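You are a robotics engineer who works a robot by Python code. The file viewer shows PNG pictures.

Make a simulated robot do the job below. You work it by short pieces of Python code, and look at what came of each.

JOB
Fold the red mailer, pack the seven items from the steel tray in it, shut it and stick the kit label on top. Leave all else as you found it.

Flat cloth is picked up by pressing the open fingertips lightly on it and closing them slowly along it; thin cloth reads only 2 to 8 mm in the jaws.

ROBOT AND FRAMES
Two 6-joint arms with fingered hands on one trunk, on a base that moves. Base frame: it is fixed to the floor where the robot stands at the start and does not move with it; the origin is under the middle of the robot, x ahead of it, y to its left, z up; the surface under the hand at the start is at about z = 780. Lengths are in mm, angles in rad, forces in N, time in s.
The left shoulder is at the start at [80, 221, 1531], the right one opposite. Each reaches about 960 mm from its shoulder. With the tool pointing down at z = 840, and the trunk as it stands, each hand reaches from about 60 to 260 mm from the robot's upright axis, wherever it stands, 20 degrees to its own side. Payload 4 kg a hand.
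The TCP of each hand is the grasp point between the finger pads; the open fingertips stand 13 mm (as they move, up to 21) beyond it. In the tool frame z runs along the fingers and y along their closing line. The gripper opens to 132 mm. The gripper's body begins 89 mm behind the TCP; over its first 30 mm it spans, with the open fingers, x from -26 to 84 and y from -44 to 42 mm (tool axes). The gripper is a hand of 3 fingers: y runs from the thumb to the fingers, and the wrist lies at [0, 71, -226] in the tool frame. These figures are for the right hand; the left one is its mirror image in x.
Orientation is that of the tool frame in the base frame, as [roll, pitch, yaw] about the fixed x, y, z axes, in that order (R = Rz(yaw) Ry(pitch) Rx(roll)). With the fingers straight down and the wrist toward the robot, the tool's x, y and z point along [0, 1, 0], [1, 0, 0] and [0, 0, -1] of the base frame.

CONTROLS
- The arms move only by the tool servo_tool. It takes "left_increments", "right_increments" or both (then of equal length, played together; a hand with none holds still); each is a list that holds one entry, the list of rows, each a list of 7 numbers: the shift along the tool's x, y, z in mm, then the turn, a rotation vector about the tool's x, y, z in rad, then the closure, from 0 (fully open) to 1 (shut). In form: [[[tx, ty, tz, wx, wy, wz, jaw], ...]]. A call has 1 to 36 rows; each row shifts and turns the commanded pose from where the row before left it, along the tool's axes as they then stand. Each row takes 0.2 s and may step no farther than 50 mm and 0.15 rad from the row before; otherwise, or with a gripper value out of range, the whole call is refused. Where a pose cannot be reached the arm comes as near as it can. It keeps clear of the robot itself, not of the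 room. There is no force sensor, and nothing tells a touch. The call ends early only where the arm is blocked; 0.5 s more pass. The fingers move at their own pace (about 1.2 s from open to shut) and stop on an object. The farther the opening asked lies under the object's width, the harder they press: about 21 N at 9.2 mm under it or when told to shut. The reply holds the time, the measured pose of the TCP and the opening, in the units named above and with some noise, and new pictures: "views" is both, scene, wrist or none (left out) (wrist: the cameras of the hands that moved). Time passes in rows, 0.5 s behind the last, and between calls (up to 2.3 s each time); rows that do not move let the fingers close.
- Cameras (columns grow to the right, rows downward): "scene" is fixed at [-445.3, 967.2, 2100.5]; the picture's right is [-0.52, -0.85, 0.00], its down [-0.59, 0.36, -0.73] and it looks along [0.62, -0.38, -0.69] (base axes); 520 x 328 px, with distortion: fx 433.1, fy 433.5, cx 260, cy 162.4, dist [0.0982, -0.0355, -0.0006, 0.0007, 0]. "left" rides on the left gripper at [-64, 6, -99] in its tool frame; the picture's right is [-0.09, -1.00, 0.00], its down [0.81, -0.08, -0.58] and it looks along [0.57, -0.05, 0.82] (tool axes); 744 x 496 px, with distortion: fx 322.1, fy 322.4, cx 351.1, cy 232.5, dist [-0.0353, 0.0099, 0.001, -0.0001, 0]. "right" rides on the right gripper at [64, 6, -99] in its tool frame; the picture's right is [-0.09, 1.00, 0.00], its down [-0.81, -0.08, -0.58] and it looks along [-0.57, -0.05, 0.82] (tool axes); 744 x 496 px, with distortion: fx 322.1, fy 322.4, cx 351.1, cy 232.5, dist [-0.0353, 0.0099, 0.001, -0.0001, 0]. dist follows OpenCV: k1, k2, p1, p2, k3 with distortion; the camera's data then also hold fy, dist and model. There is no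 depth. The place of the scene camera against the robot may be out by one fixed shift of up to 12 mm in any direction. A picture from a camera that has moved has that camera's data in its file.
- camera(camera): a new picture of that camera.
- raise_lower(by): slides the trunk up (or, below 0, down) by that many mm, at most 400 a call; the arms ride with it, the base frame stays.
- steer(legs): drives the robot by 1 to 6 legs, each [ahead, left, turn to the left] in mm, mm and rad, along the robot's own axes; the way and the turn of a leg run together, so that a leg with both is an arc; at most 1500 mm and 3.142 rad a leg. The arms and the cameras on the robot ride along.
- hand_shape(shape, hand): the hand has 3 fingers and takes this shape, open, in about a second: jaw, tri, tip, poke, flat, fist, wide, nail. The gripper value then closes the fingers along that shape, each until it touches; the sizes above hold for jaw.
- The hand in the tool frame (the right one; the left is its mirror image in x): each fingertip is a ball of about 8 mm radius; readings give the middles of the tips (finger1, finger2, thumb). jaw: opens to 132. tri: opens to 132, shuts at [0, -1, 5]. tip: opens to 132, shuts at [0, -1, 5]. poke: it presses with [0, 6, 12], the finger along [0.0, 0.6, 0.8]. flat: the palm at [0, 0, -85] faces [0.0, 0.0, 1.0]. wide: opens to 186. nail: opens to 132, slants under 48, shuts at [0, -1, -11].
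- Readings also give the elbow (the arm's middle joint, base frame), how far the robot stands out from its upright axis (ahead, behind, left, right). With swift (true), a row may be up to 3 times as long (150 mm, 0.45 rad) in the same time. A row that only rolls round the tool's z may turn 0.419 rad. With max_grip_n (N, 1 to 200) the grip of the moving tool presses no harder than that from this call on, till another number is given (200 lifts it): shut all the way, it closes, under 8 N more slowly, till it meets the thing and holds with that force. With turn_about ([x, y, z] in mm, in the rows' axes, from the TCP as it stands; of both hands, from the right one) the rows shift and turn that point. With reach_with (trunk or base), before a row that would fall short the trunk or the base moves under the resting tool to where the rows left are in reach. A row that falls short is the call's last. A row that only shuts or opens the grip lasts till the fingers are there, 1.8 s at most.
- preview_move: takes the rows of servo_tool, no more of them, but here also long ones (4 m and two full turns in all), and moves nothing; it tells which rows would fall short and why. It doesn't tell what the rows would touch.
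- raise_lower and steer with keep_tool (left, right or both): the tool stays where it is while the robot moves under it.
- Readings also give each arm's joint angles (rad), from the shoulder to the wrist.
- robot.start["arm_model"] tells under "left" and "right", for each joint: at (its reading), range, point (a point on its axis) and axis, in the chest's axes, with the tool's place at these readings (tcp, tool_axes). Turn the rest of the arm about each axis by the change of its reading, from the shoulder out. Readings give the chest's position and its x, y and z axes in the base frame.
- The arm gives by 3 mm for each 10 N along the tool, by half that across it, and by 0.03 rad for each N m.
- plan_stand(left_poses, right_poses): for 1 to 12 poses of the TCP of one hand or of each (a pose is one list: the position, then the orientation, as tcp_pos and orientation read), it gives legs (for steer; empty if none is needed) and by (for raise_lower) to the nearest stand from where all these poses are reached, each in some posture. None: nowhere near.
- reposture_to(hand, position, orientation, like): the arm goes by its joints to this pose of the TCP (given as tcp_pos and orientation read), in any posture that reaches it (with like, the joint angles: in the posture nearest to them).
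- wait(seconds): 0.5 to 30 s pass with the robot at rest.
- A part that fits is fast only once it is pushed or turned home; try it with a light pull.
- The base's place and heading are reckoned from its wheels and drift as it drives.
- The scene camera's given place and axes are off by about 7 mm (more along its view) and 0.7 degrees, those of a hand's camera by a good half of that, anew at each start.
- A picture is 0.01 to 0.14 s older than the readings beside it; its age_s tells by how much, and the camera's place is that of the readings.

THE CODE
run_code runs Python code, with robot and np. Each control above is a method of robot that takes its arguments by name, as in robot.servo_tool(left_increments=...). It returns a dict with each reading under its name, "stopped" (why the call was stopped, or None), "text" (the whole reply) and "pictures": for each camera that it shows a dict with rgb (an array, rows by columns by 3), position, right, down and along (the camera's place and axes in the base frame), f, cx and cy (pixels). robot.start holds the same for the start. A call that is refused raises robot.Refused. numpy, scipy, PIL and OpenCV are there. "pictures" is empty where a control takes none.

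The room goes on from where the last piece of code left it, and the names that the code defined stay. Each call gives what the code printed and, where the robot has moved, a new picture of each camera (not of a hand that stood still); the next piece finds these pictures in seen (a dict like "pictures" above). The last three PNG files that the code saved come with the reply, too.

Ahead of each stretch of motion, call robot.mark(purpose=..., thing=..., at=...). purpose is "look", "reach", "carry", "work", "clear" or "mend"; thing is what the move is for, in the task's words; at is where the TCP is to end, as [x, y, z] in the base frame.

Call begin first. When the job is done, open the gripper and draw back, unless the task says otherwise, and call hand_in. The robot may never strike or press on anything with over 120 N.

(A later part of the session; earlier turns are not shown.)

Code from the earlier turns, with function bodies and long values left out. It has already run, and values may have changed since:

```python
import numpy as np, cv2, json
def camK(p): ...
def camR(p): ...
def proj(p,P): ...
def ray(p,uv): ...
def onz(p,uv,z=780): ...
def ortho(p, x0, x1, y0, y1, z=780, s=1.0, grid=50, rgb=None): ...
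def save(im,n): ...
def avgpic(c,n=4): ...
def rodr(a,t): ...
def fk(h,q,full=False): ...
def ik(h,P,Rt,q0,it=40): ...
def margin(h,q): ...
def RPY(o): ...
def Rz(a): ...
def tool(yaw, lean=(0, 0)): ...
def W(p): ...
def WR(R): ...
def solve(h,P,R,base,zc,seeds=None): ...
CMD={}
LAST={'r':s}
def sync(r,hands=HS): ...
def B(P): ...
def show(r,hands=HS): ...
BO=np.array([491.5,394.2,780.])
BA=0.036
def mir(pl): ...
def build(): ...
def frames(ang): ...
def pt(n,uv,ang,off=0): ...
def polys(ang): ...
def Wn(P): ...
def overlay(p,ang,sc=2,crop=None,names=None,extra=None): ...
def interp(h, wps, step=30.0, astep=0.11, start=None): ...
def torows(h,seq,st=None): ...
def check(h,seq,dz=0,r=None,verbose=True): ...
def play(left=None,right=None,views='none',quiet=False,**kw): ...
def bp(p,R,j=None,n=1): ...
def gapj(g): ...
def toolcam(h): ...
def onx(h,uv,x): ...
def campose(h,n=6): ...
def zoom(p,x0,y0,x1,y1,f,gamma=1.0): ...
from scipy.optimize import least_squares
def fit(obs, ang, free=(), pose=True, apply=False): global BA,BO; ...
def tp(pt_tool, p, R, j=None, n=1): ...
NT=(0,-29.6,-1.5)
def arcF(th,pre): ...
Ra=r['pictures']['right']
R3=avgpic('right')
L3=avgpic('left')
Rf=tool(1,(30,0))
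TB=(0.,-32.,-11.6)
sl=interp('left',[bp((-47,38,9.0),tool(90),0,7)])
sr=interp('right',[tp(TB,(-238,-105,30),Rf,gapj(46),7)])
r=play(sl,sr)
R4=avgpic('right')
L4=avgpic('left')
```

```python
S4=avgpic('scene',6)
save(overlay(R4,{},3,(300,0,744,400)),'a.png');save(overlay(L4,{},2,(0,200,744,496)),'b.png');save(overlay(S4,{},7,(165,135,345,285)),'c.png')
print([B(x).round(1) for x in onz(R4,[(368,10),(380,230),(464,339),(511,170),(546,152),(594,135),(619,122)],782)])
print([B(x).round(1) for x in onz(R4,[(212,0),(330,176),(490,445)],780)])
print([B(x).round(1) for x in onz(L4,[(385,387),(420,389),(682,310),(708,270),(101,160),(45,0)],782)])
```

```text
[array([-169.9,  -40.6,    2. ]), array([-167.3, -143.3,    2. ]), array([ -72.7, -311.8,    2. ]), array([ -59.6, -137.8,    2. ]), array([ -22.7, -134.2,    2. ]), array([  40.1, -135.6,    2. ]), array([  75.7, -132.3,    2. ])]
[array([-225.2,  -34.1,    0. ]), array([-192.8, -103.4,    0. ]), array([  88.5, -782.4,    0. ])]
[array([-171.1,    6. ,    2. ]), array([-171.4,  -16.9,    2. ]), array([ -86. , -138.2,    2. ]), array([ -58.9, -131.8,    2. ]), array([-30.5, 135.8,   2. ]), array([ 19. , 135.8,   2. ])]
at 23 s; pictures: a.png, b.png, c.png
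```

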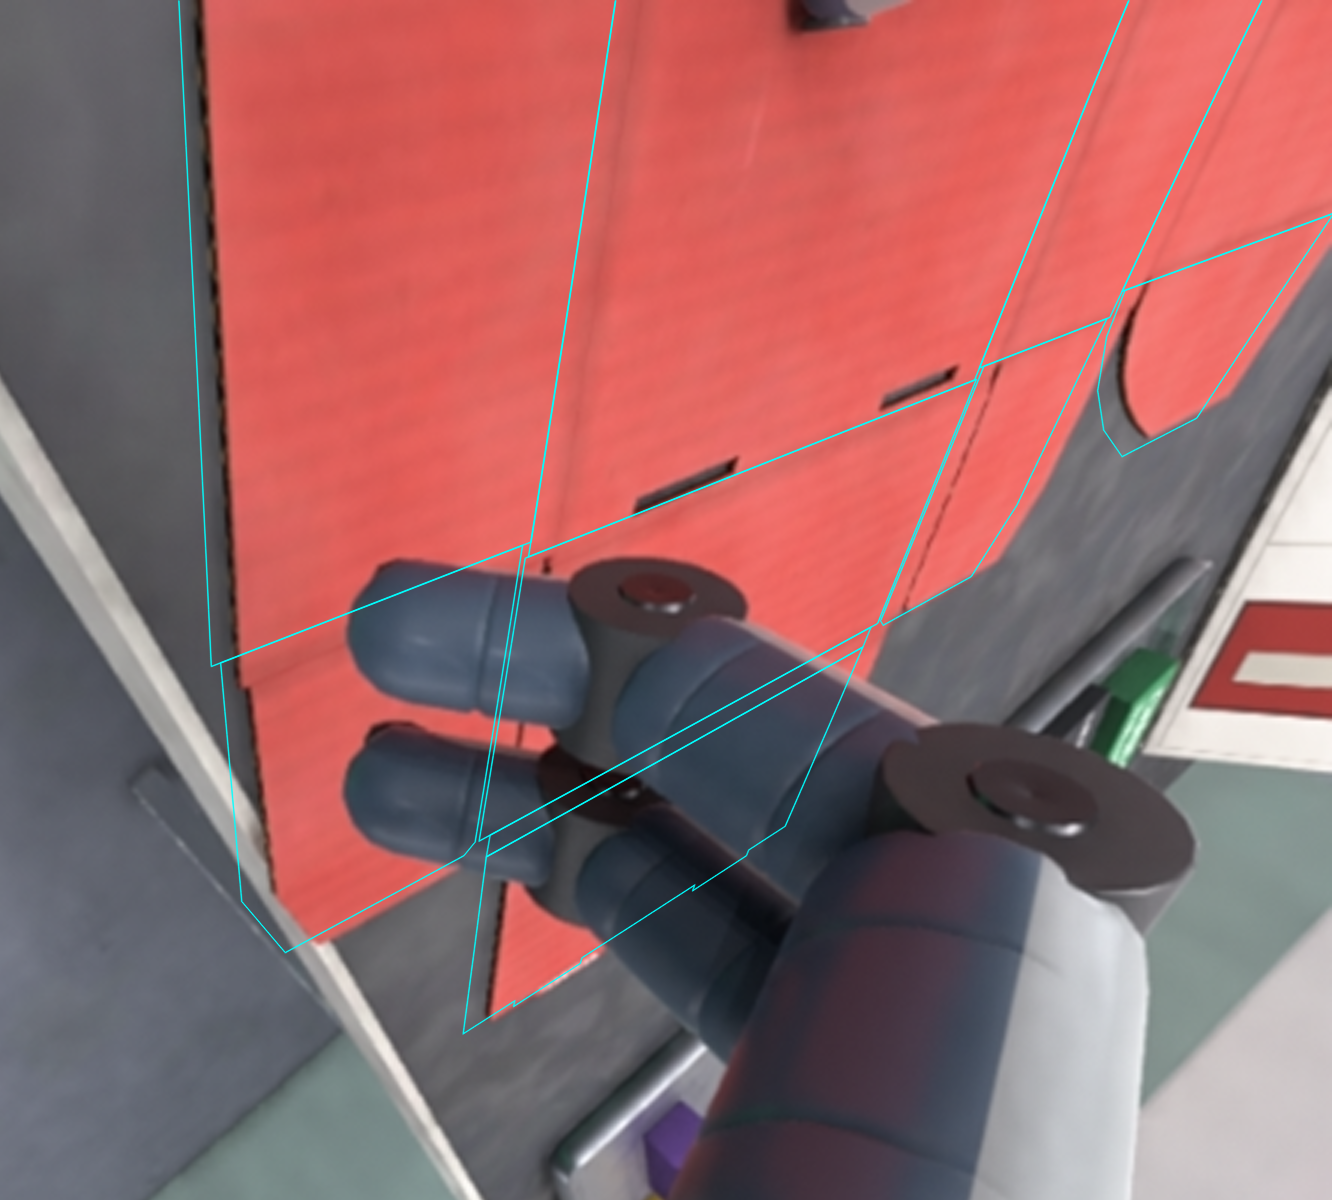

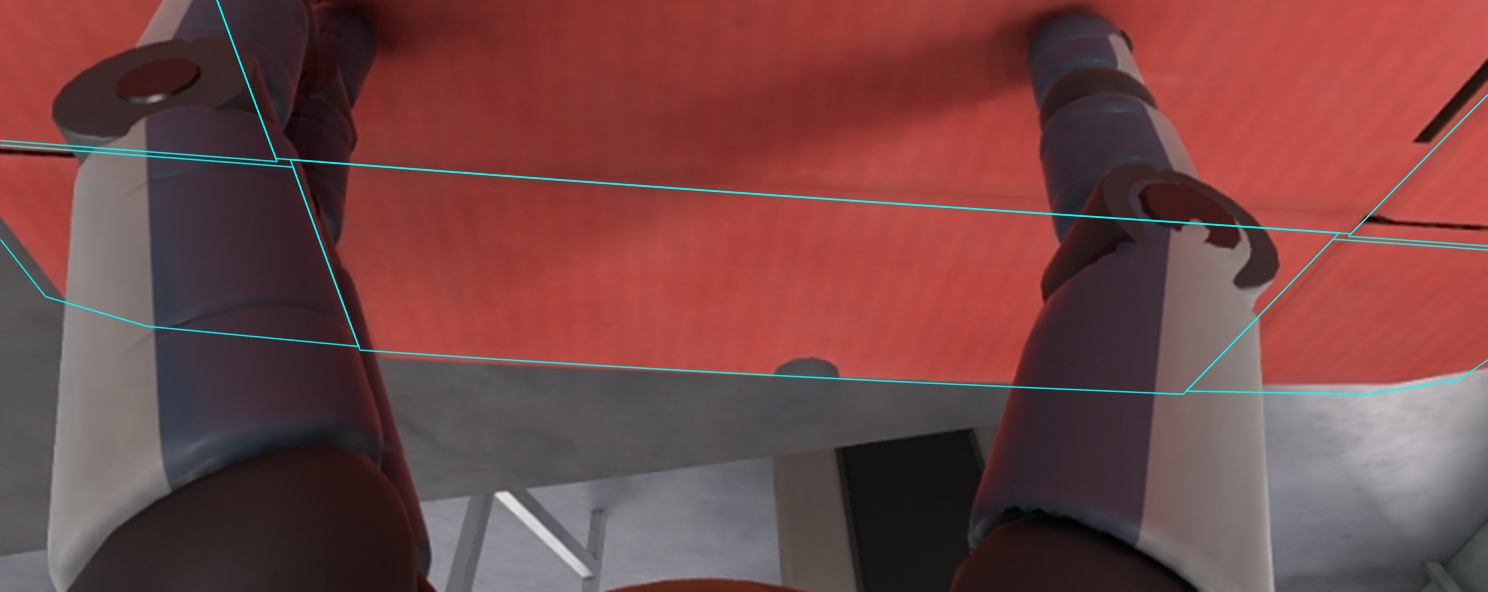

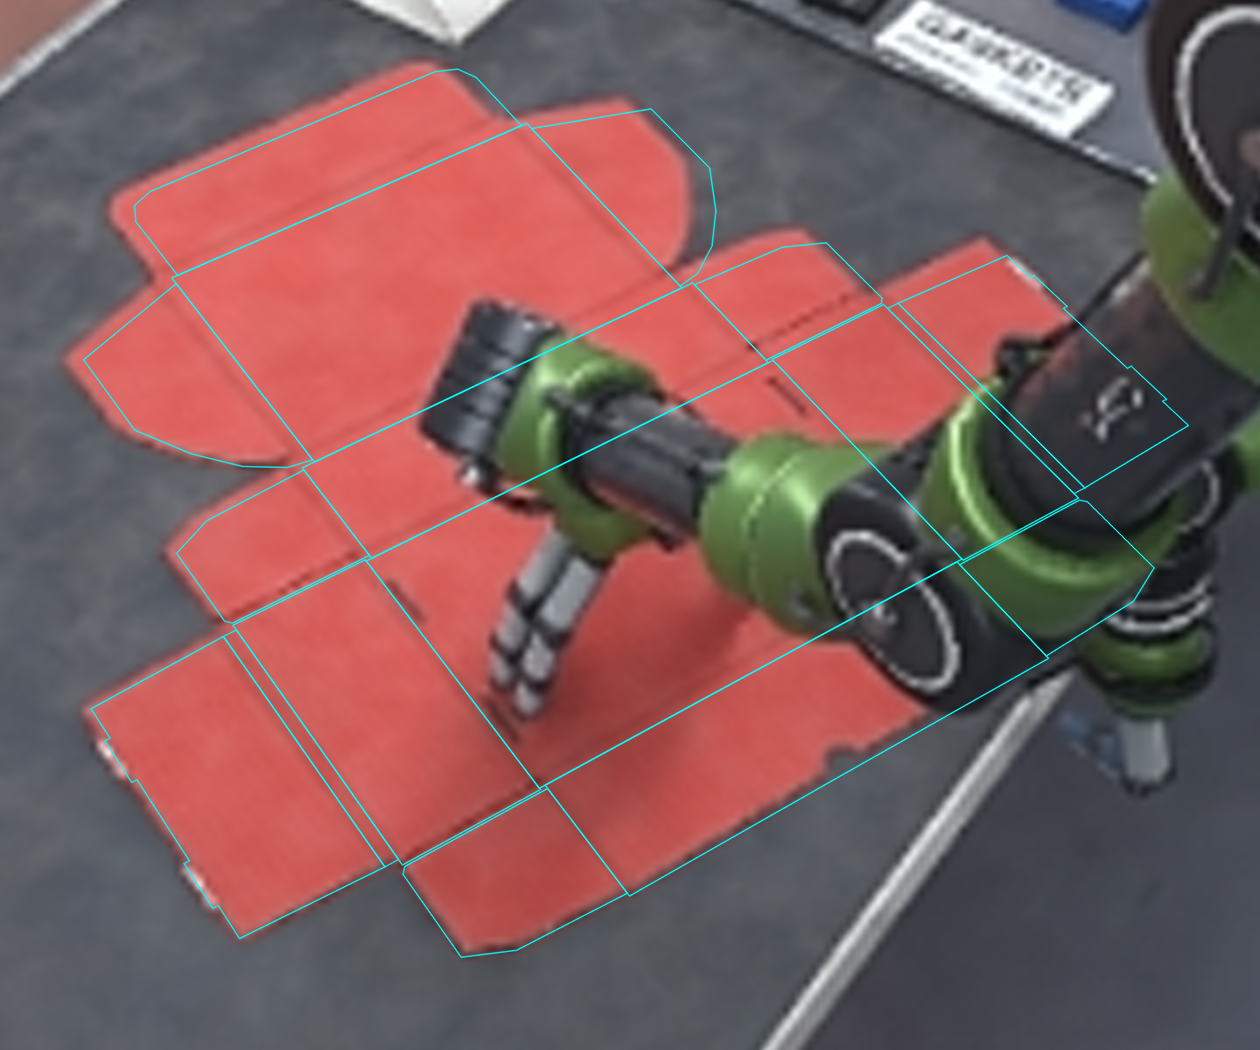

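```python
import inspect
def build():
    a,b,H=93.,139.5,81.5
    M={}
    M['base']=(None,None,None,[(-a,-b),(a,-b),(a,b),(-a,b)])
    e=136.5
    M['front']=('base',(-a,0),(0,1,0),[(-a,-e),(-a,e),(-a-H,e),(-a-H,-e)])
    M['back']=('base',(a,0),(0,-1,0),[(a,-e),(a,e),(a+H,e),(a+H,-e)])
    l0=a+H;l1=l0+180;w=127.5
    M['lid']=('back',(l0,0),(0,-1,0),[(l0,-w),(l0,w),(l1,w),(l1,-w)])
    M['tuck']=('lid',(l1,0),(0,-1,0),[(l1,-124),(l1,124),(l1+57,124),(l1+71,118),(l1+77,104),(l1+77,-104),(l1+71,-118),(l1+57,-124)])
    for n,sg in(('L',1),('R',-1)):
        f=(lambda pl:pl) if sg>0 else mir
        ear=[(a+2,e),(a+2,e+85.5),(a+5.5,e+88.5),(a+63.5,e+88.5),(a+76,e+64),(a+79.5,e)]
        M['earB'+n]=('back',(0,sg*e),(sg,0,0),f(ear))
        M['earF'+n]=('front',(0,sg*e),(sg,0,0),f([(-u,v) for u,v in ear]))
        M['out'+n]=('base',(0,sg*b),(sg,0,0),f([(-93.5,b),(93.5,b),(93.5,b+83.5),(-93.5,b+83.5)]))
        M['strip'+n]=('out'+n,(0,sg*(b+83.5)),(sg,0,0),f([(-89,b+83.5),(89,b+83.5),(89,b+91),(-89,b+91)]))
        M['in'+n]=('strip'+n,(0,sg*(b+91)),(sg,0,0),f([(-89,b+91),(89,b+91),(85,b+172),(66,b+172),(65,b+175),(35,b+175),(34,b+172),(-34,b+172),(-35,b+175),(-65,b+175),(-66,b+172),(-85,b+172)]))
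        M['flap'+n]=('lid',(0,sg*w),(sg,0,0),f([(l0+2,w),(l0+5,w+15),(l0+20,w+36),(l0+45,w+56),(l0+79,w+75),(l0+147,w+75),(l1-6,w)]))
    return M
MOD=build()
oldW=W
Lc=CMD['left'][0].copy()
fit([(R4,'front',(-174.5,-136.5),(380,229)),(R4,'inR',(-85,-311.5),(464,339)),(R4,'base',(-68,-136),(512,170.5)),(R4,'base',(-32,-131),(546,152.5)),(R4,'base',(68,-131),(619,122)),
     (L4,'front',(-174.5,12),(385,387)),(L4,'front',(-174.5,-12),(420,389)),(L4,'base',(-94,-136.5),(682,310)),(L4,'base',(-68,-131),(708,270))],{},apply=True)
E=[B(x) for x in onz(R4,[(212,0),(330,176)],780)];print(E)
print([B(x).round(1) for x in onz(R4,[(392,298),(405,314)],782)])
ed=(E[1]-E[0])/np.linalg.norm(E[1]-E[0]);en=np.array([-ed[1],ed[0],0]);en*=np.sign(en[0]);print(ed,en,np.degrees(np.arctan2(en[1],en[0])))
for c in[(-156.5,-225,0),(-169,-200.5,0)]: print('overhang',-(np.array(c)-E[0])@en)
c=np.array([-163,-212.5,0.]);e0=c-((c-E[0])@en)*en
Rf=tool(20,(28,10))
robot.mark(purpose='reach',thing='red mailer front ear',at=W(e0+[10,10,-5]).tolist())
sr=interp('right',[tp(TB,e0-26*en+[0,0,22],Rf,None,5),tp(TB,e0-25*en+[0,0,-13],Rf,None,3)])
Lb=B(Lc)
sl=interp('left',[bp(Lb+[3,0,12],tool(90),0,1),bp((-12,40,20),tool(90),0,3),bp((-12,40,9.5),tool(90),0,3)])
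check('right',sr);check('left',sl)
r=play(sl,sr)
R5=avgpic('right')
save(overlay(R5,{},4,(170,120,520,400)),'a.png')
```

```text
BO [494.8 393.8 780. ] BA 0.0689 {} res [-0.1 -1.  -0.3  0.6 -3.2  0.5 -2.2 -2.6  0.  -4.   0.2 -1.1  2.1 -1.9  1.2 -0.9 -0.6  1.3]
[array([-229.431,  -26.052,    0.   ]), array([-199.302,  -96.385,    0.   ])]
[array([-168.8, -196.6,    2. ]), array([-157.9, -220.8,    2. ])]
[ 0.394 -0.919  0.   ] [0.919 0.394 0.   ] 23.18907672488387
overhang 11.299734985314071
overhang 13.142581853497813
right rows 8 min margin 0.52 at 4 end 0.62 q [-0.36 -0.28  0.    1.48  0.04 -1.38  0.24]
left rows 7 min margin 0.57 at 6 end 0.57 q [-0.16  0.46  0.    0.6   0.74 -1.24  1.18]
t 25.0 stopped None chest [-9.5, 197.4, 1530.3] base [-11.2, 193.4, 0.304]
left box [-10.7  40.   13.1] err [ 1.3 -0.   3.6] rerr [ 0.003  0.    -0.001] gap 131.7 marg [1.71 1.59 0.63 2.13 0.74 1.8 ]
   tips tool [[-12.1, 75.5, 4.6], [11.8, 76.0, 5.0], [-0.4, -76.4, 3.7]] box [[1.5, 115.5, 8.7], [-22.4, 116.0, 8.3], [-10.4, -36.4, 9.2]]
right box [-143.3 -207.1   -5.6] err [-0.2 -1.1  1.6] rerr [-0.003 -0.002 -0.004] gap 45.3 marg [1.5  0.87 1.06 2.82 0.62 2.76]
   tips tool [[11.8, 30.1, -11.0], [-12.0, 30.5, -11.0], [-0.1, -32.3, -12.6]] box [[-127.9, -188.9, 18.8], [-119.6, -211.1, 19.2], [-175.6, -218.8, -10.7]]
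at 25 s; pictures: scene, right, left, a.png
```

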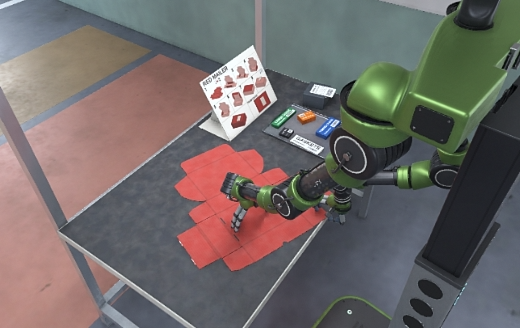

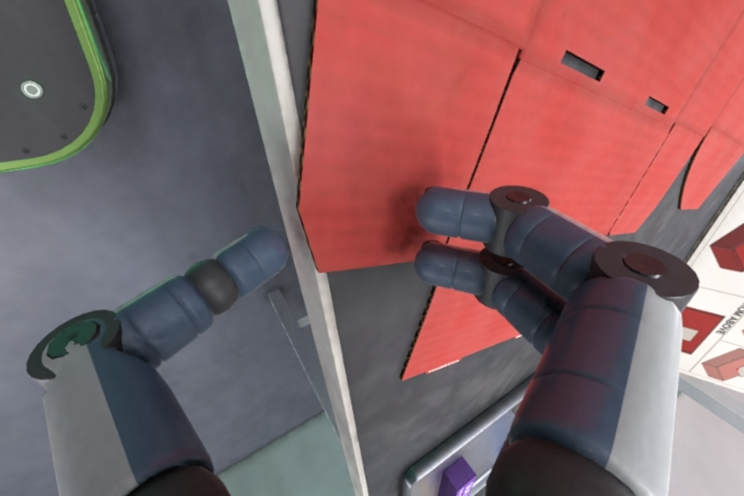

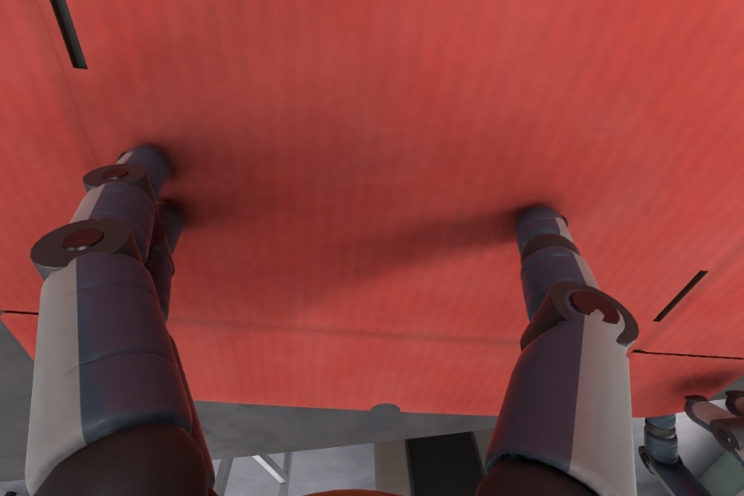

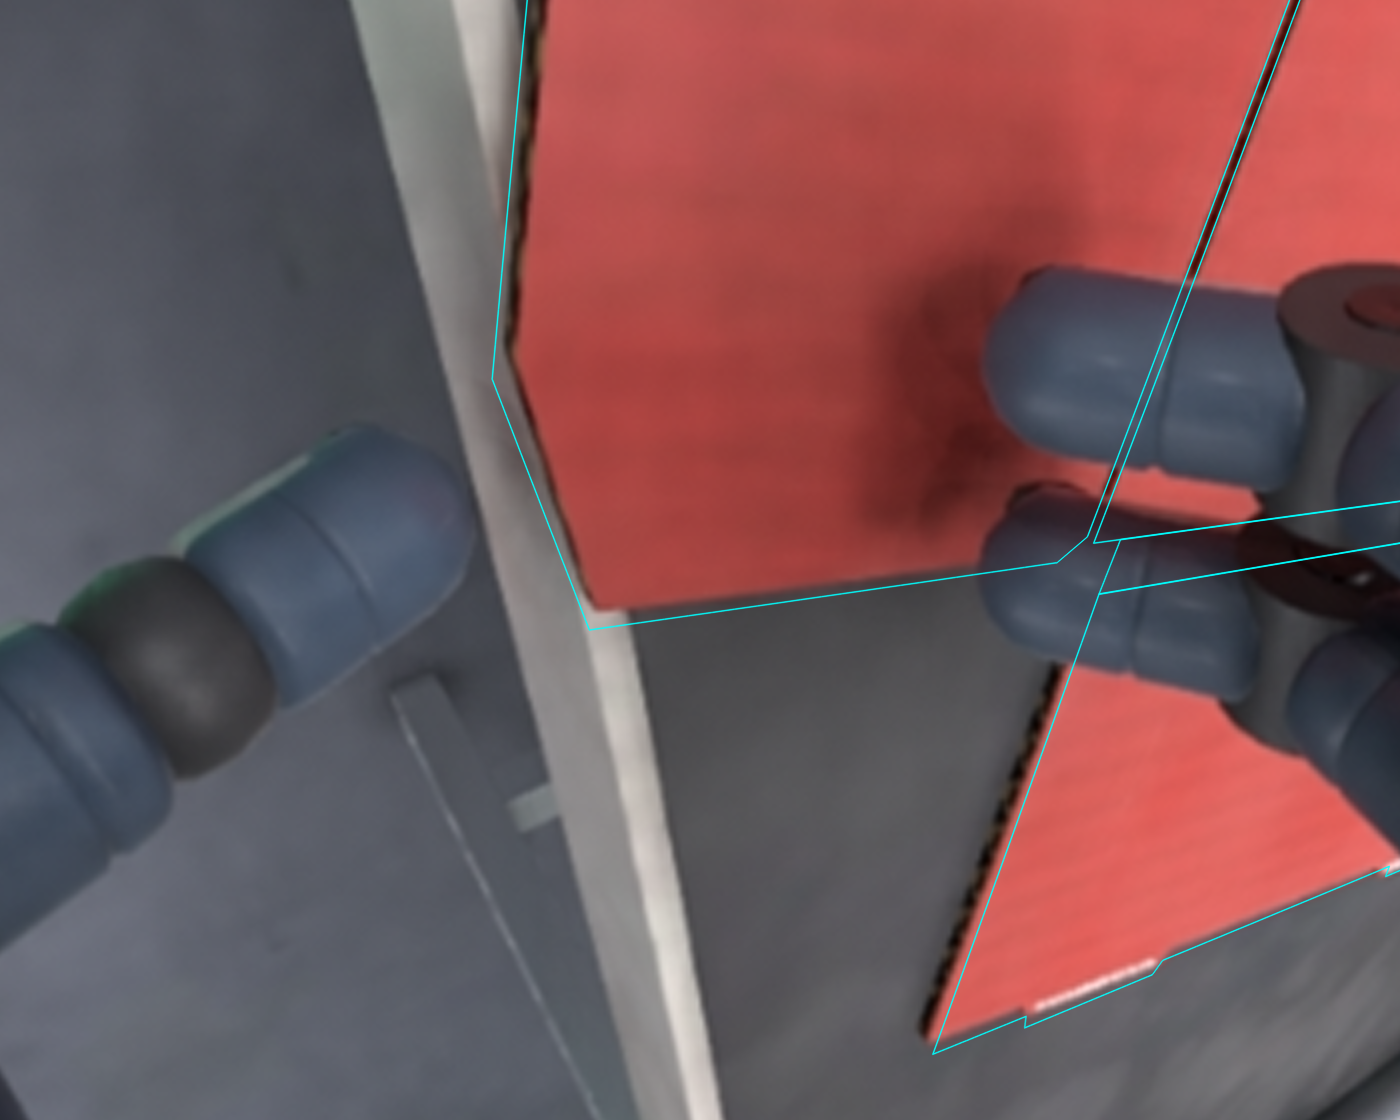

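```python
Pc,Rc,_=campose('right',1)
tb=onx('right',[(263,253)],0)[0];print(tb,B(Pc+Rc@tb),B(Pc),B(CMD['right'][0]))
def nn(P): return float((np.array(P)-e0)@en), float((np.array(P)-e0)@ed)
print('ball',nn(B(Pc+Rc@tb)),'cam',nn(B(R5['position'])),B(R5['position']))
print('trim outer',[nn(B(x)) for x in onz(R5,[(283.5,120),(317,275),(342,400)],780)])
print('trim inner',[nn(B(x)) for x in onz(R5,[(298,120),(327,275),(350,400)],780)])
print('side bottom',[[nn(B(x)) for x in onz(R5,[(258,120),(297,275),(320,400)],z)] for z in(770,760,750)])
print('ear',[nn(B(x)) for x in onz(R5,[(298.5,206),(319,272)],782)],[B(x) for x in onz(R5,[(298.5,206),(319,272)],782)])
```

```text
[  0.    -27.301 -14.282] [-173.657 -218.525   -7.5  ] [-144.713 -208.032   -6.317] [-143.105 -206.017   -7.203]
ball (-24.521374160639027, 1.3422327315067089) cam (-31.56719200789609, -63.71412289213047) [-205.751 -161.499   82.1  ]
trim outer [(-8.172903658640616, -39.9274483541335), (-10.800485749663931, 14.16033224118366), (-16.288928314702307, 100.6582178199565)]
trim inner [(-4.37510024947447, -38.83240222786405), (-7.259690030214407, 16.354613294037005), (-12.308371097043842, 105.40095299676419)]
side bottom [[(-12.381744902521785, -39.07579078989223), (-15.73745544828065, 19.022111043503447), (-25.653422030051313, 107.3390202143651)], [(-10.298634467627743, -36.40061900897604), (-14.018700121503727, 28.005415488197688), (-25.011318883705528, 125.91156561137872)], [(-8.215524032733647, -33.72544722805982), (-12.29994479472683, 36.98871993289192), (-24.369215737359703, 144.48411100839235)]]
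ear [(-10.979011689688853, -15.849303860998807), (-10.34192267466186, 11.41362454901132)] [array([-167.978, -197.39 ,    2.   ]), array([-156.658, -222.2  ,    2.   ])]
at 25 s; pictures: none, as the robot has not moved
```

```python
a20=np.radians(20.1);en=np.array([np.cos(a20),np.sin(a20),0]);ed=np.array([np.sin(a20),-np.cos(a20),0])
bc=B(CMD['right'][0]+CMD['right'][1]@np.array(TB))      # commanded ball now
bcam=B(Pc+Rc@tb)
edge=B(onz(R5,[(317,275)],779)[0])
gap=(edge-bcam)@en-8.5;sh=(np.array([-168,-198.5,0])-bcam)@ed;print(bc,gap,sh)
c0=bc+gap*en+sh*ed;c0[2]=-1.8
path=[(-2,-10.7),(0.6,-10),(0.9,-4),(1.6,1.5),(3.5,6),(7,9.5),(12,11.5),(18,13),(24,15)]
robot.mark(purpose='work',thing='red mailer front ear',at=W(c0+24*en+[30,10,20]).tolist())
r=play(None,interp('right',[tp(TB,c0+n*en+[0,0,z],Rf,None,2 if i<1 else 1) for i,(n,z) in enumerate(path)]))
R6=avgpic('right');L6=avgpic('left')
save(overlay(L6,{},4,(450,280,744,496)),'a.png')
```

```text
[-174.626 -217.48   -13.   ] 6.195390285349532 -16.86166106775147
t 27.6 stopped None chest [-11.7, 196.2, 1530.1] base [-11.4, 193.3, 0.304]
right box [-131.9 -184.8   19.4] err [-11.3  -5.    0.4] rerr [-0.011  0.021 -0.005] gap 48.3 marg [1.47 0.91 1.02 2.81 0.5  2.72]
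   tips tool [[11.8, 30.1, -11.0], [-12.0, 30.5, -11.0], [-0.4, -41.4, -10.0]] box [[-115.9, -166.5, 43.3], [-107.5, -188.8, 43.6], [-170.5, -199.1, 8.5]]
at 28 s; pictures: scene, right, a.png
```

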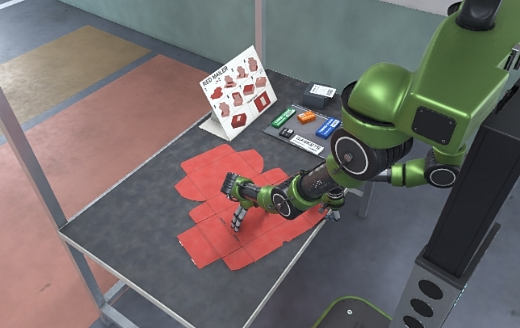

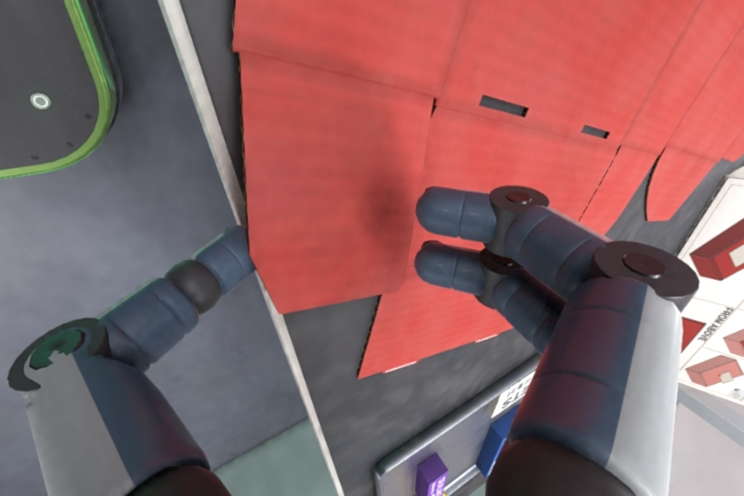

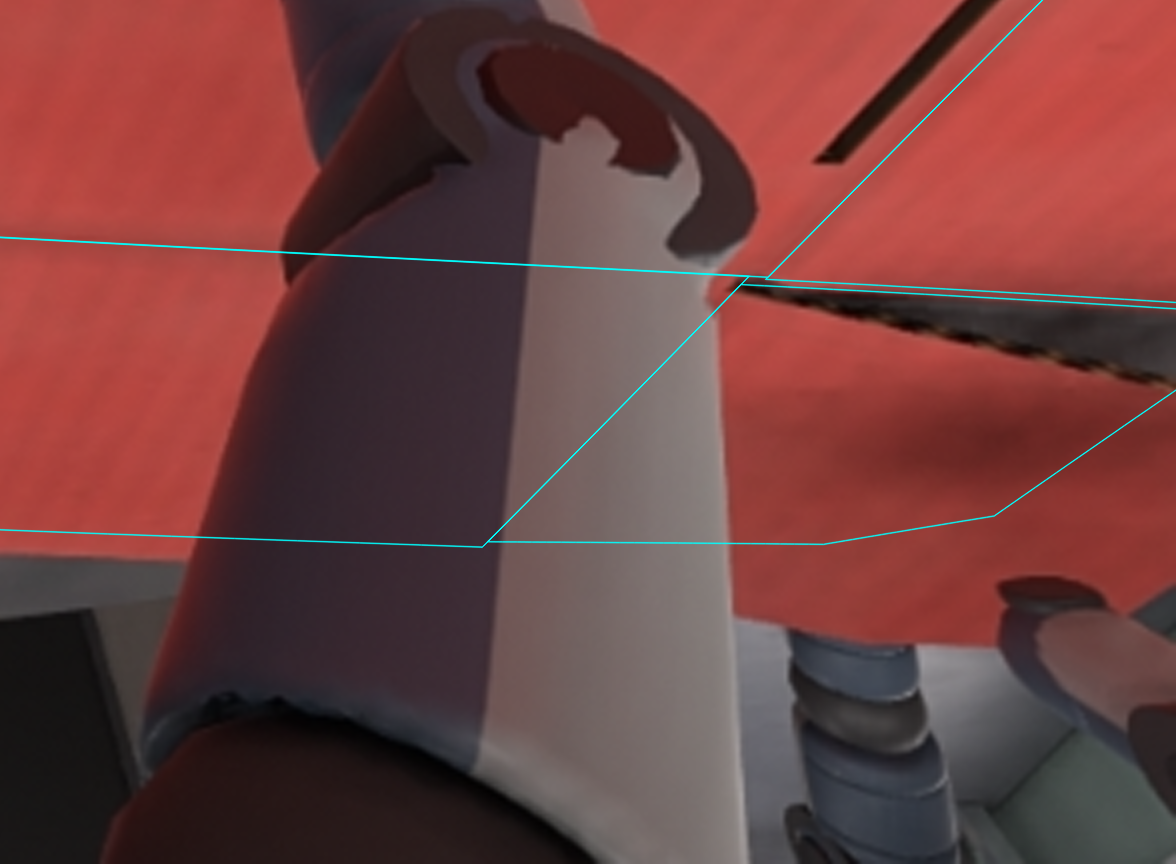

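```python
robot.mark(purpose='work',thing='red mailer front ear',at=W(c0+24*en+[30,10,25]).tolist())
path=[(12,13),(8,14),(12,16),(18,17),(23,18)]
r=play(None,interp('right',[tp(TB,c0+n*en+[0,0,z],Rf) for i,(n,z) in enumerate(path)]))
R6=avgpic('right');L6=avgpic('left')
save(overlay(R6,{'front':5,'earFR':18},2),'a.png');save(overlay(L6,{'front':5,'earFR':18},2,(0,250,744,496)),'b.png')
```

```text
t 30.2 stopped None chest [-9.9, 197.1, 1530.1] base [-11.1, 193.4, 0.304]
right box [-120.1 -181.1   24.1] err [ 1.4 -1.   2.1] rerr [-0.003 -0.001 -0.001] gap 46.9 marg [1.47 0.92 1.02 2.82 0.52 2.72]
   tips tool [[11.8, 30.1, -11.0], [-12.1, 30.9, -10.6], [-0.1, -33.2, -12.2]] box [[-104.7, -162.9, 48.5], [-95.7, -185.0, 48.7], [-152.9, -193.1, 18.2]]
at 30 s; pictures: scene, right, a.png, b.png
```

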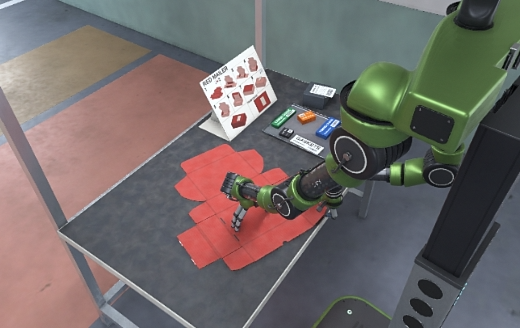

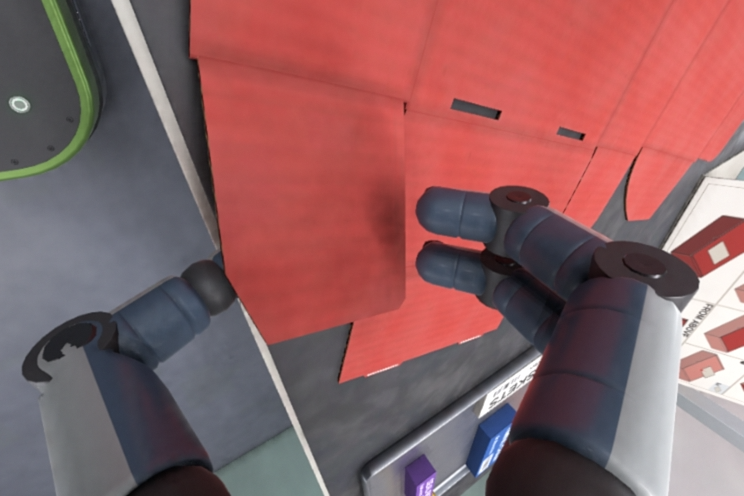

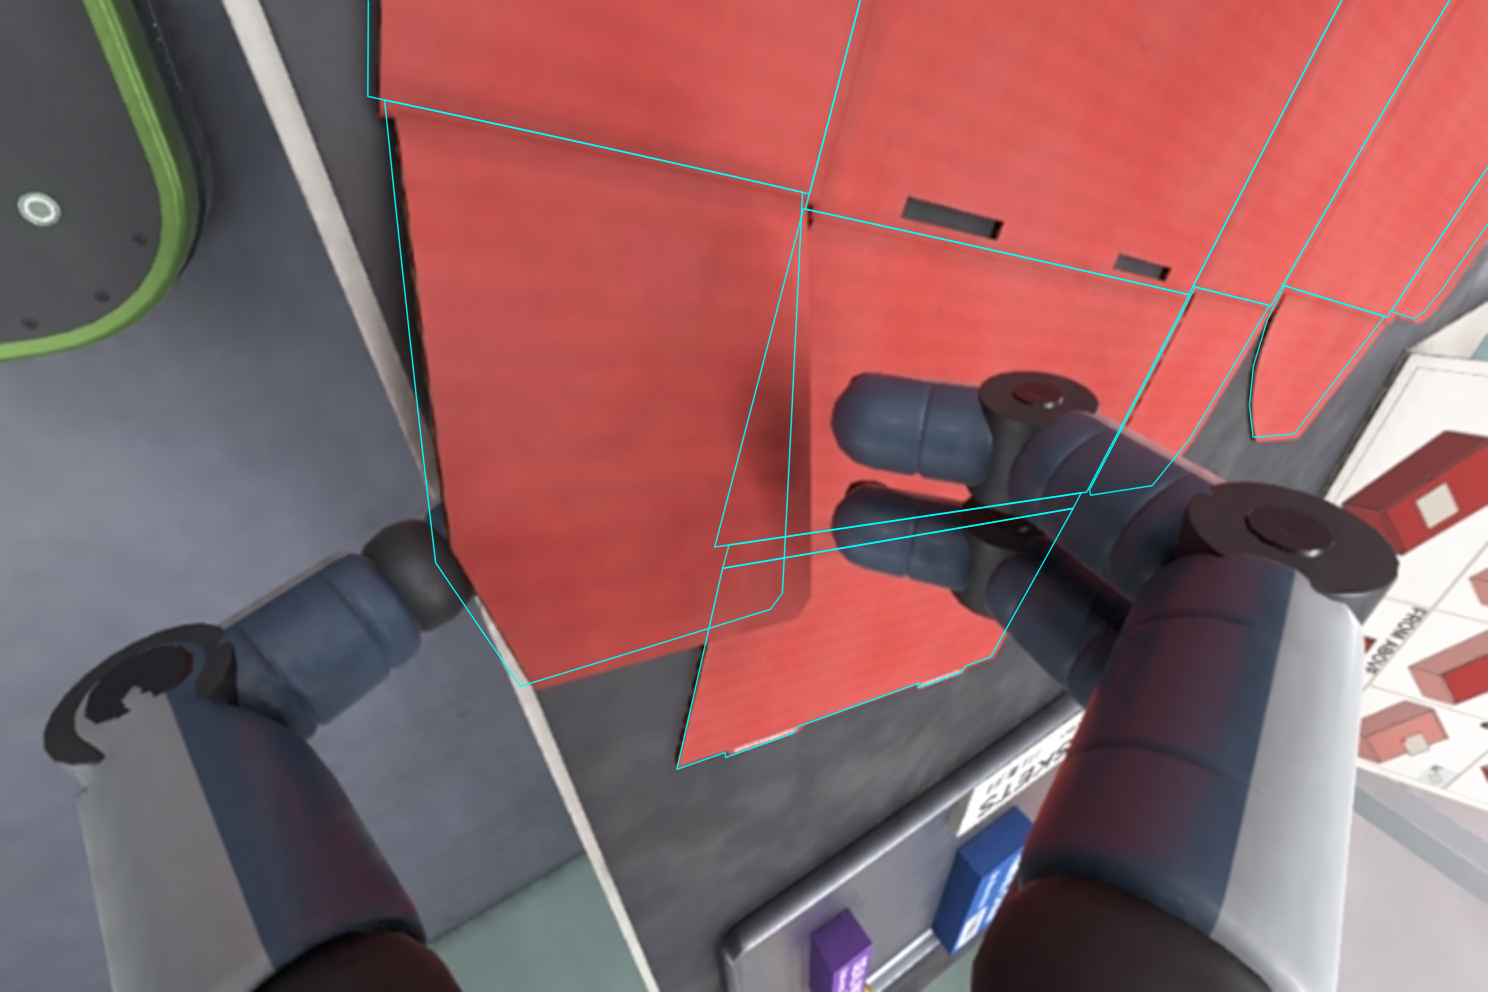

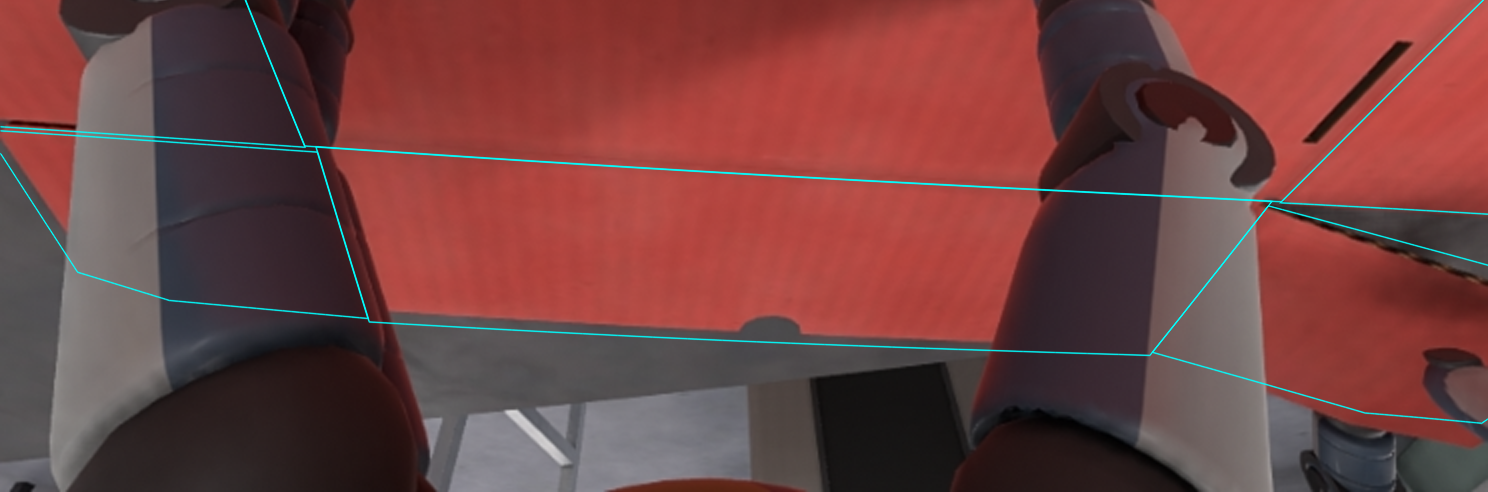

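```python
Rf=tool(0,(30,0))
def ballF(th,r=62,v=-85):
    t=np.radians(th);return np.array([-93-r*np.cos(t)-9.5*np.sin(t),v,1.5+r*np.sin(t)-9.5*np.cos(t)-1.5])
robot.mark(purpose='work',thing='red mailer front wall',at=W(ballF(100)+[33,0,6]).tolist())
seq=interp('right',[tp(TB,ballF(22,v=-130),tool(8,(29,4)),None,4),tp(TB,ballF(28,v=-95),Rf,None,2)]+[tp(TB,ballF(a),Rf) for a in(38,50,62,74,86,95,100)])
check('right',seq)
r=play(None,seq)
R7=avgpic('right');L7=avgpic('left')
save(overlay(R7,{'front':100,'earFR':10},2),'a.png');save(overlay(L7,{'front':100,'earFR':10},2),'b.png')
```

```text
right rows 13 min margin 0.43 at 11 end 0.43 q [-0.53  0.05  0.    1.39  0.12 -1.58  0.76]
t 33.6 stopped None chest [-8.2, 197.1, 1531.0] base [-11.0, 193.4, 0.304]
right box [-58.8 -84.4  70.8] err [-0.7  0.6  2.1] rerr [-0.003  0.001 -0.002] gap 45.5 marg [1.33 1.19 1.15 2.74 0.42 2.23]
   tips tool [[11.8, 30.1, -11.0], [-11.5, 31.8, -10.5], [-0.2, -32.7, -11.4]] box [[-38.2, -72.6, 95.3], [-36.5, -95.9, 95.8], [-92.8, -84.6, 64.4]]
at 34 s; pictures: scene, right, a.png, b.png
```

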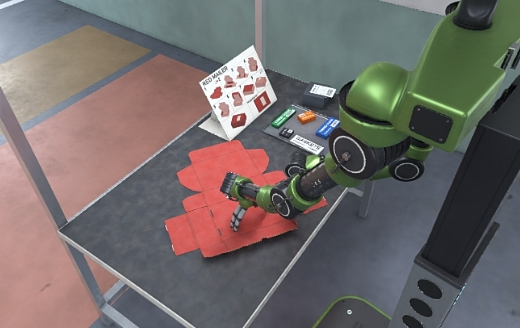

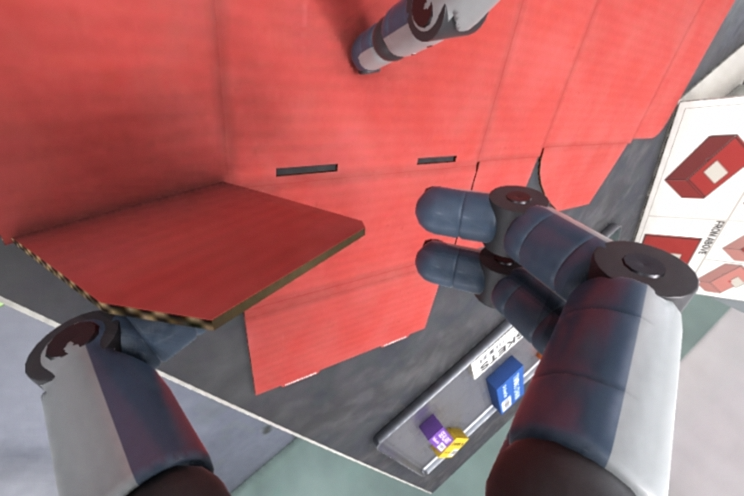

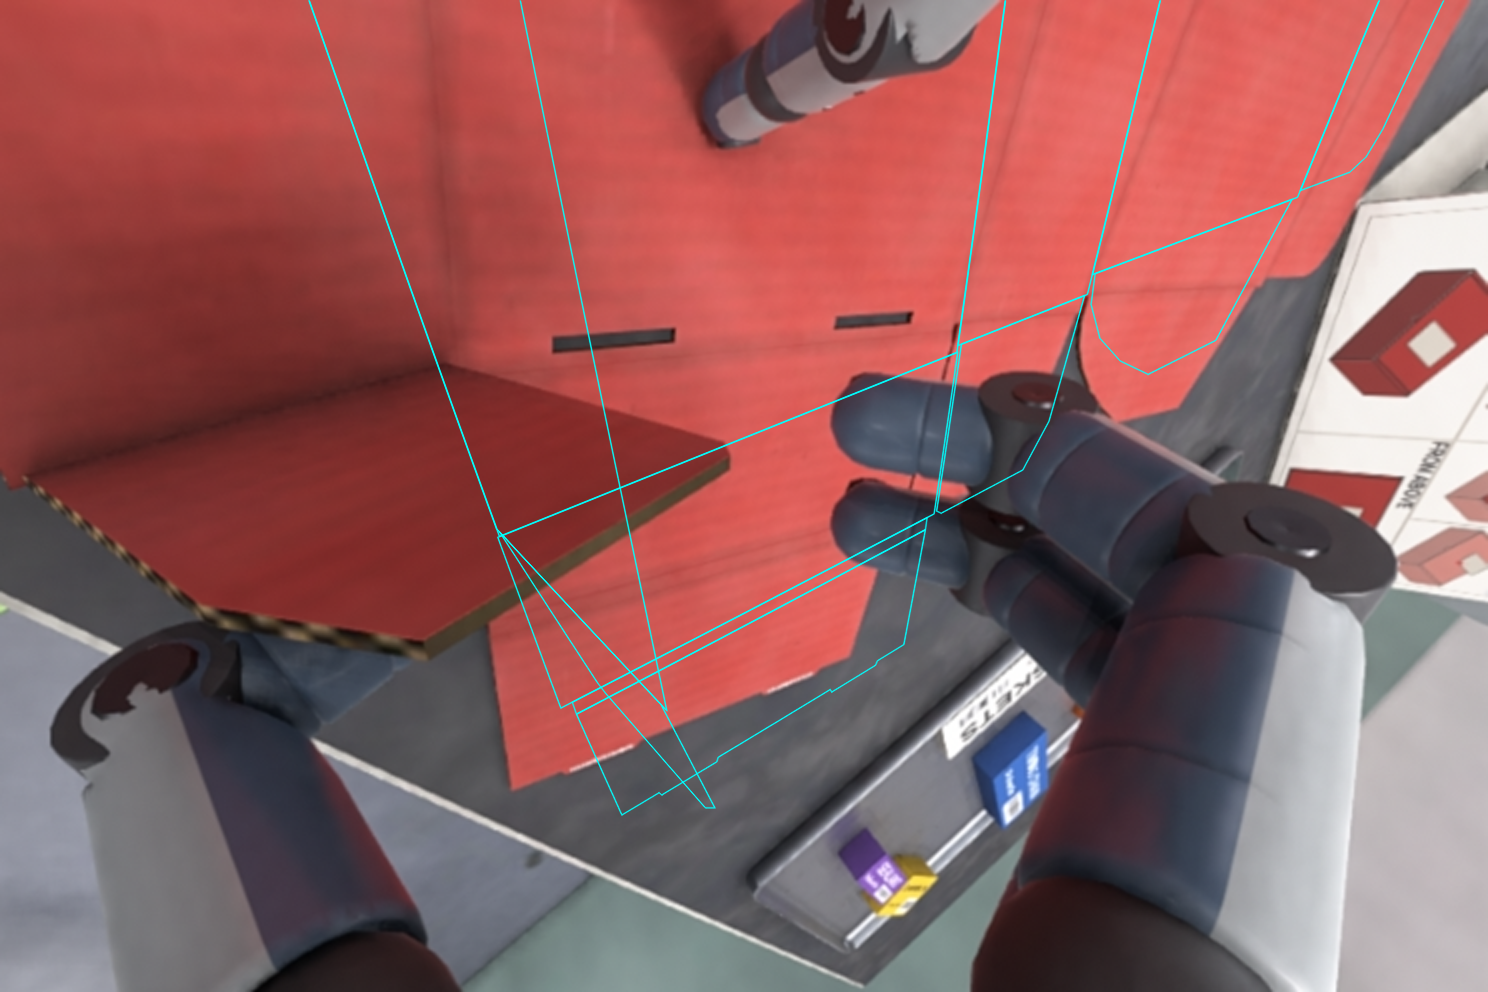

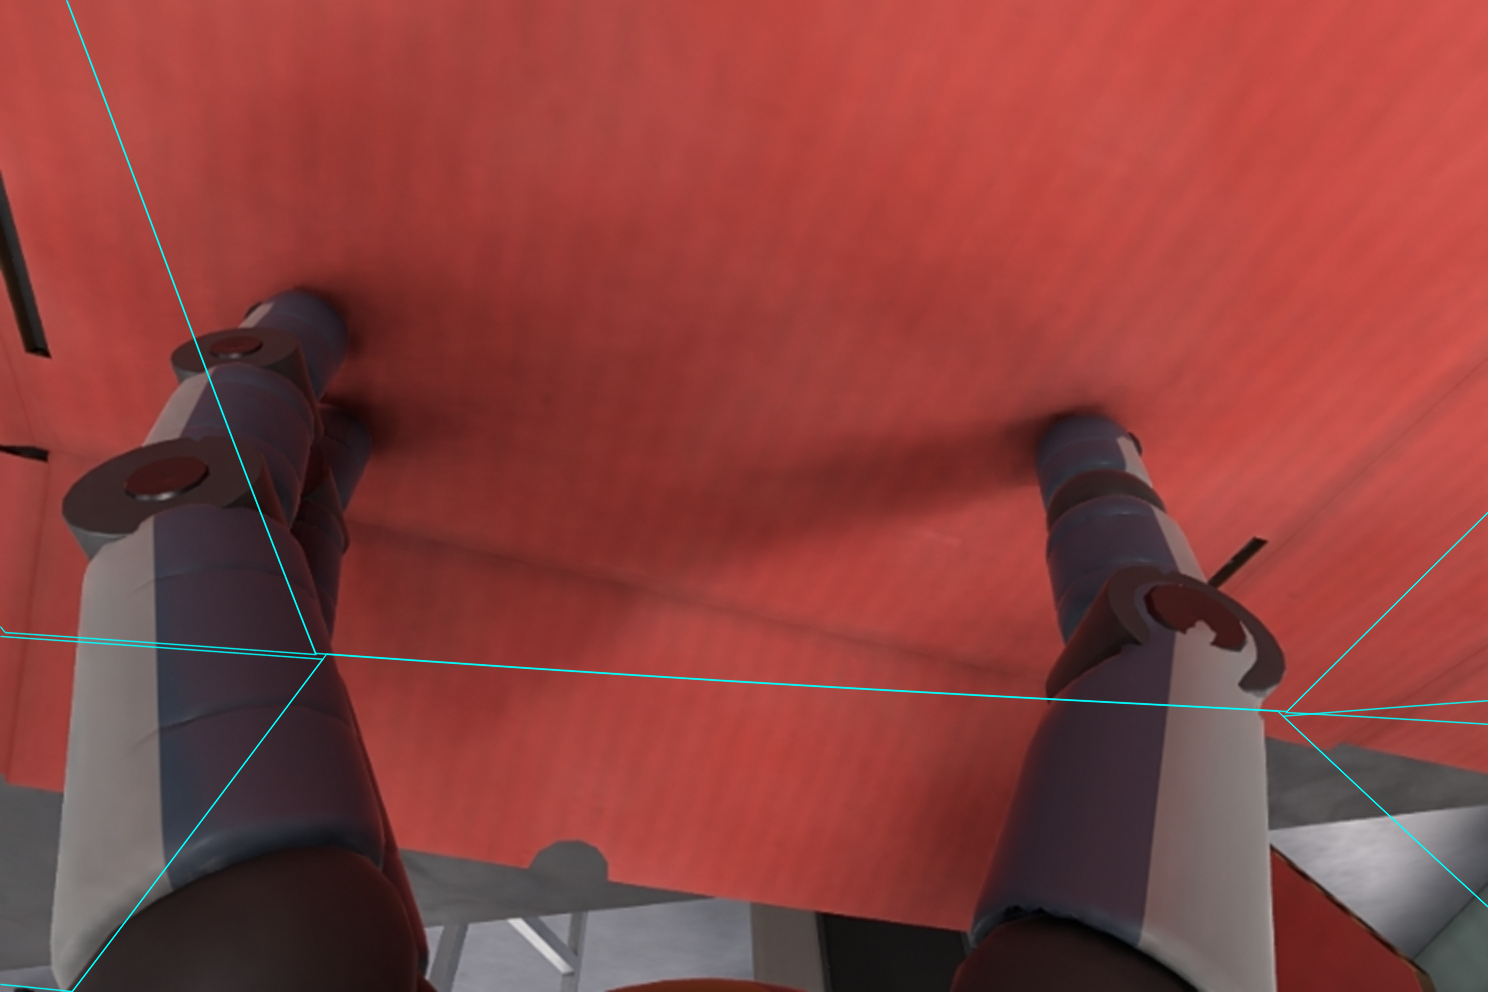

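```python
S7=avgpic('scene',6)
BOold,BAold=BO.copy(),BA
A=fit([(R7,'base',(-68,-136),(276.5,176)),(R7,'base',(-32,-131),(337,164)),(R7,'base',(68,-131),(455,156)),(R7,'base',(32,-136),(418,164)),(R7,'inR',(-85,-311.5),(256,394)),(R7,'inR',(85,-311.5),(425,329)),
 (R7,'front',(-174.5,-136.5),(5,243)),(R7,'earFR',(-169,-200.5),(102,304)),(R7,'earFR',(-156.5,-225),(213,321)),(R7,'earFR',(-98.5,-225),(364,228)),
 (L7,'front',(-174.5,12),(263.5,433)),(L7,'front',(-174.5,-12),(304,440)),(L7,'base',(-94,136.5),(23,228)),(L7,'base',(-68,131),(25,178)),(L7,'base',(-32,-131),(628,269))],{'front':10,'earFR':70},free=('front','earFR'),apply=True)
save(overlay(R7,A,2),'a.png');save(overlay(S7,A,6,(155,95,345,285)),'b.png')
d=np.abs(S7['rgb'].astype(int)-S4['rgb'].astype(int)).sum(2).clip(0,255).astype(np.uint8);save(cv2.resize(d,None,fx=2,fy=2),'c.png')
show(LAST['r'])
```

```text
BO [522.9 423.9 780. ] BA -0.1506 {'front': np.float64(24.4), 'earFR': np.float64(97.8)} res [-2.5  0.3 -1.6 -1.4  2.9 -1.9  0.8 -0.1  0.8  3.2 -1.2 -0.3 -8.3  0.1 -6.6  4.8  2.4  0.1  8.2 -3.3  1.5 -2.   4.9 -2.3  0.7 -0.9 -2.6  0.2  4.6 -0.2]
t 33.6 stopped None chest [-8.2, 197.1, 1531.0] base [-11.0, 193.4, 0.304]
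left box [-38.1   5.4  13.9] err [5.6 2.9 4.4] rerr [ 0.003 -0.006 -0.003] gap 131.1 marg [1.71 1.59 0.64 2.13 0.74 1.8 ]
   tips tool [[-11.6, 74.0, 4.3], [11.6, 74.8, 4.8], [0.0, -76.8, 2.4]] box [[-42.7, 80.1, 9.9], [-65.5, 75.9, 9.2], [-21.6, -69.7, 11.3]]
right box [ -62.3 -129.2   70.8] err [-0.8  0.4  2.1] rerr [-0.003  0.001 -0.002] gap 45.5 marg [1.33 1.19 1.15 2.74 0.42 2.23]
   tips tool [[11.8, 30.1, -11.0], [-11.5, 31.8, -10.5], [-0.2, -32.7, -11.4]] box [[-44.8, -113.2, 95.3], [-38.1, -135.5, 95.8], [-95.5, -136.8, 64.4]]
at 34 s; pictures: a.png, b.png, c.png
```

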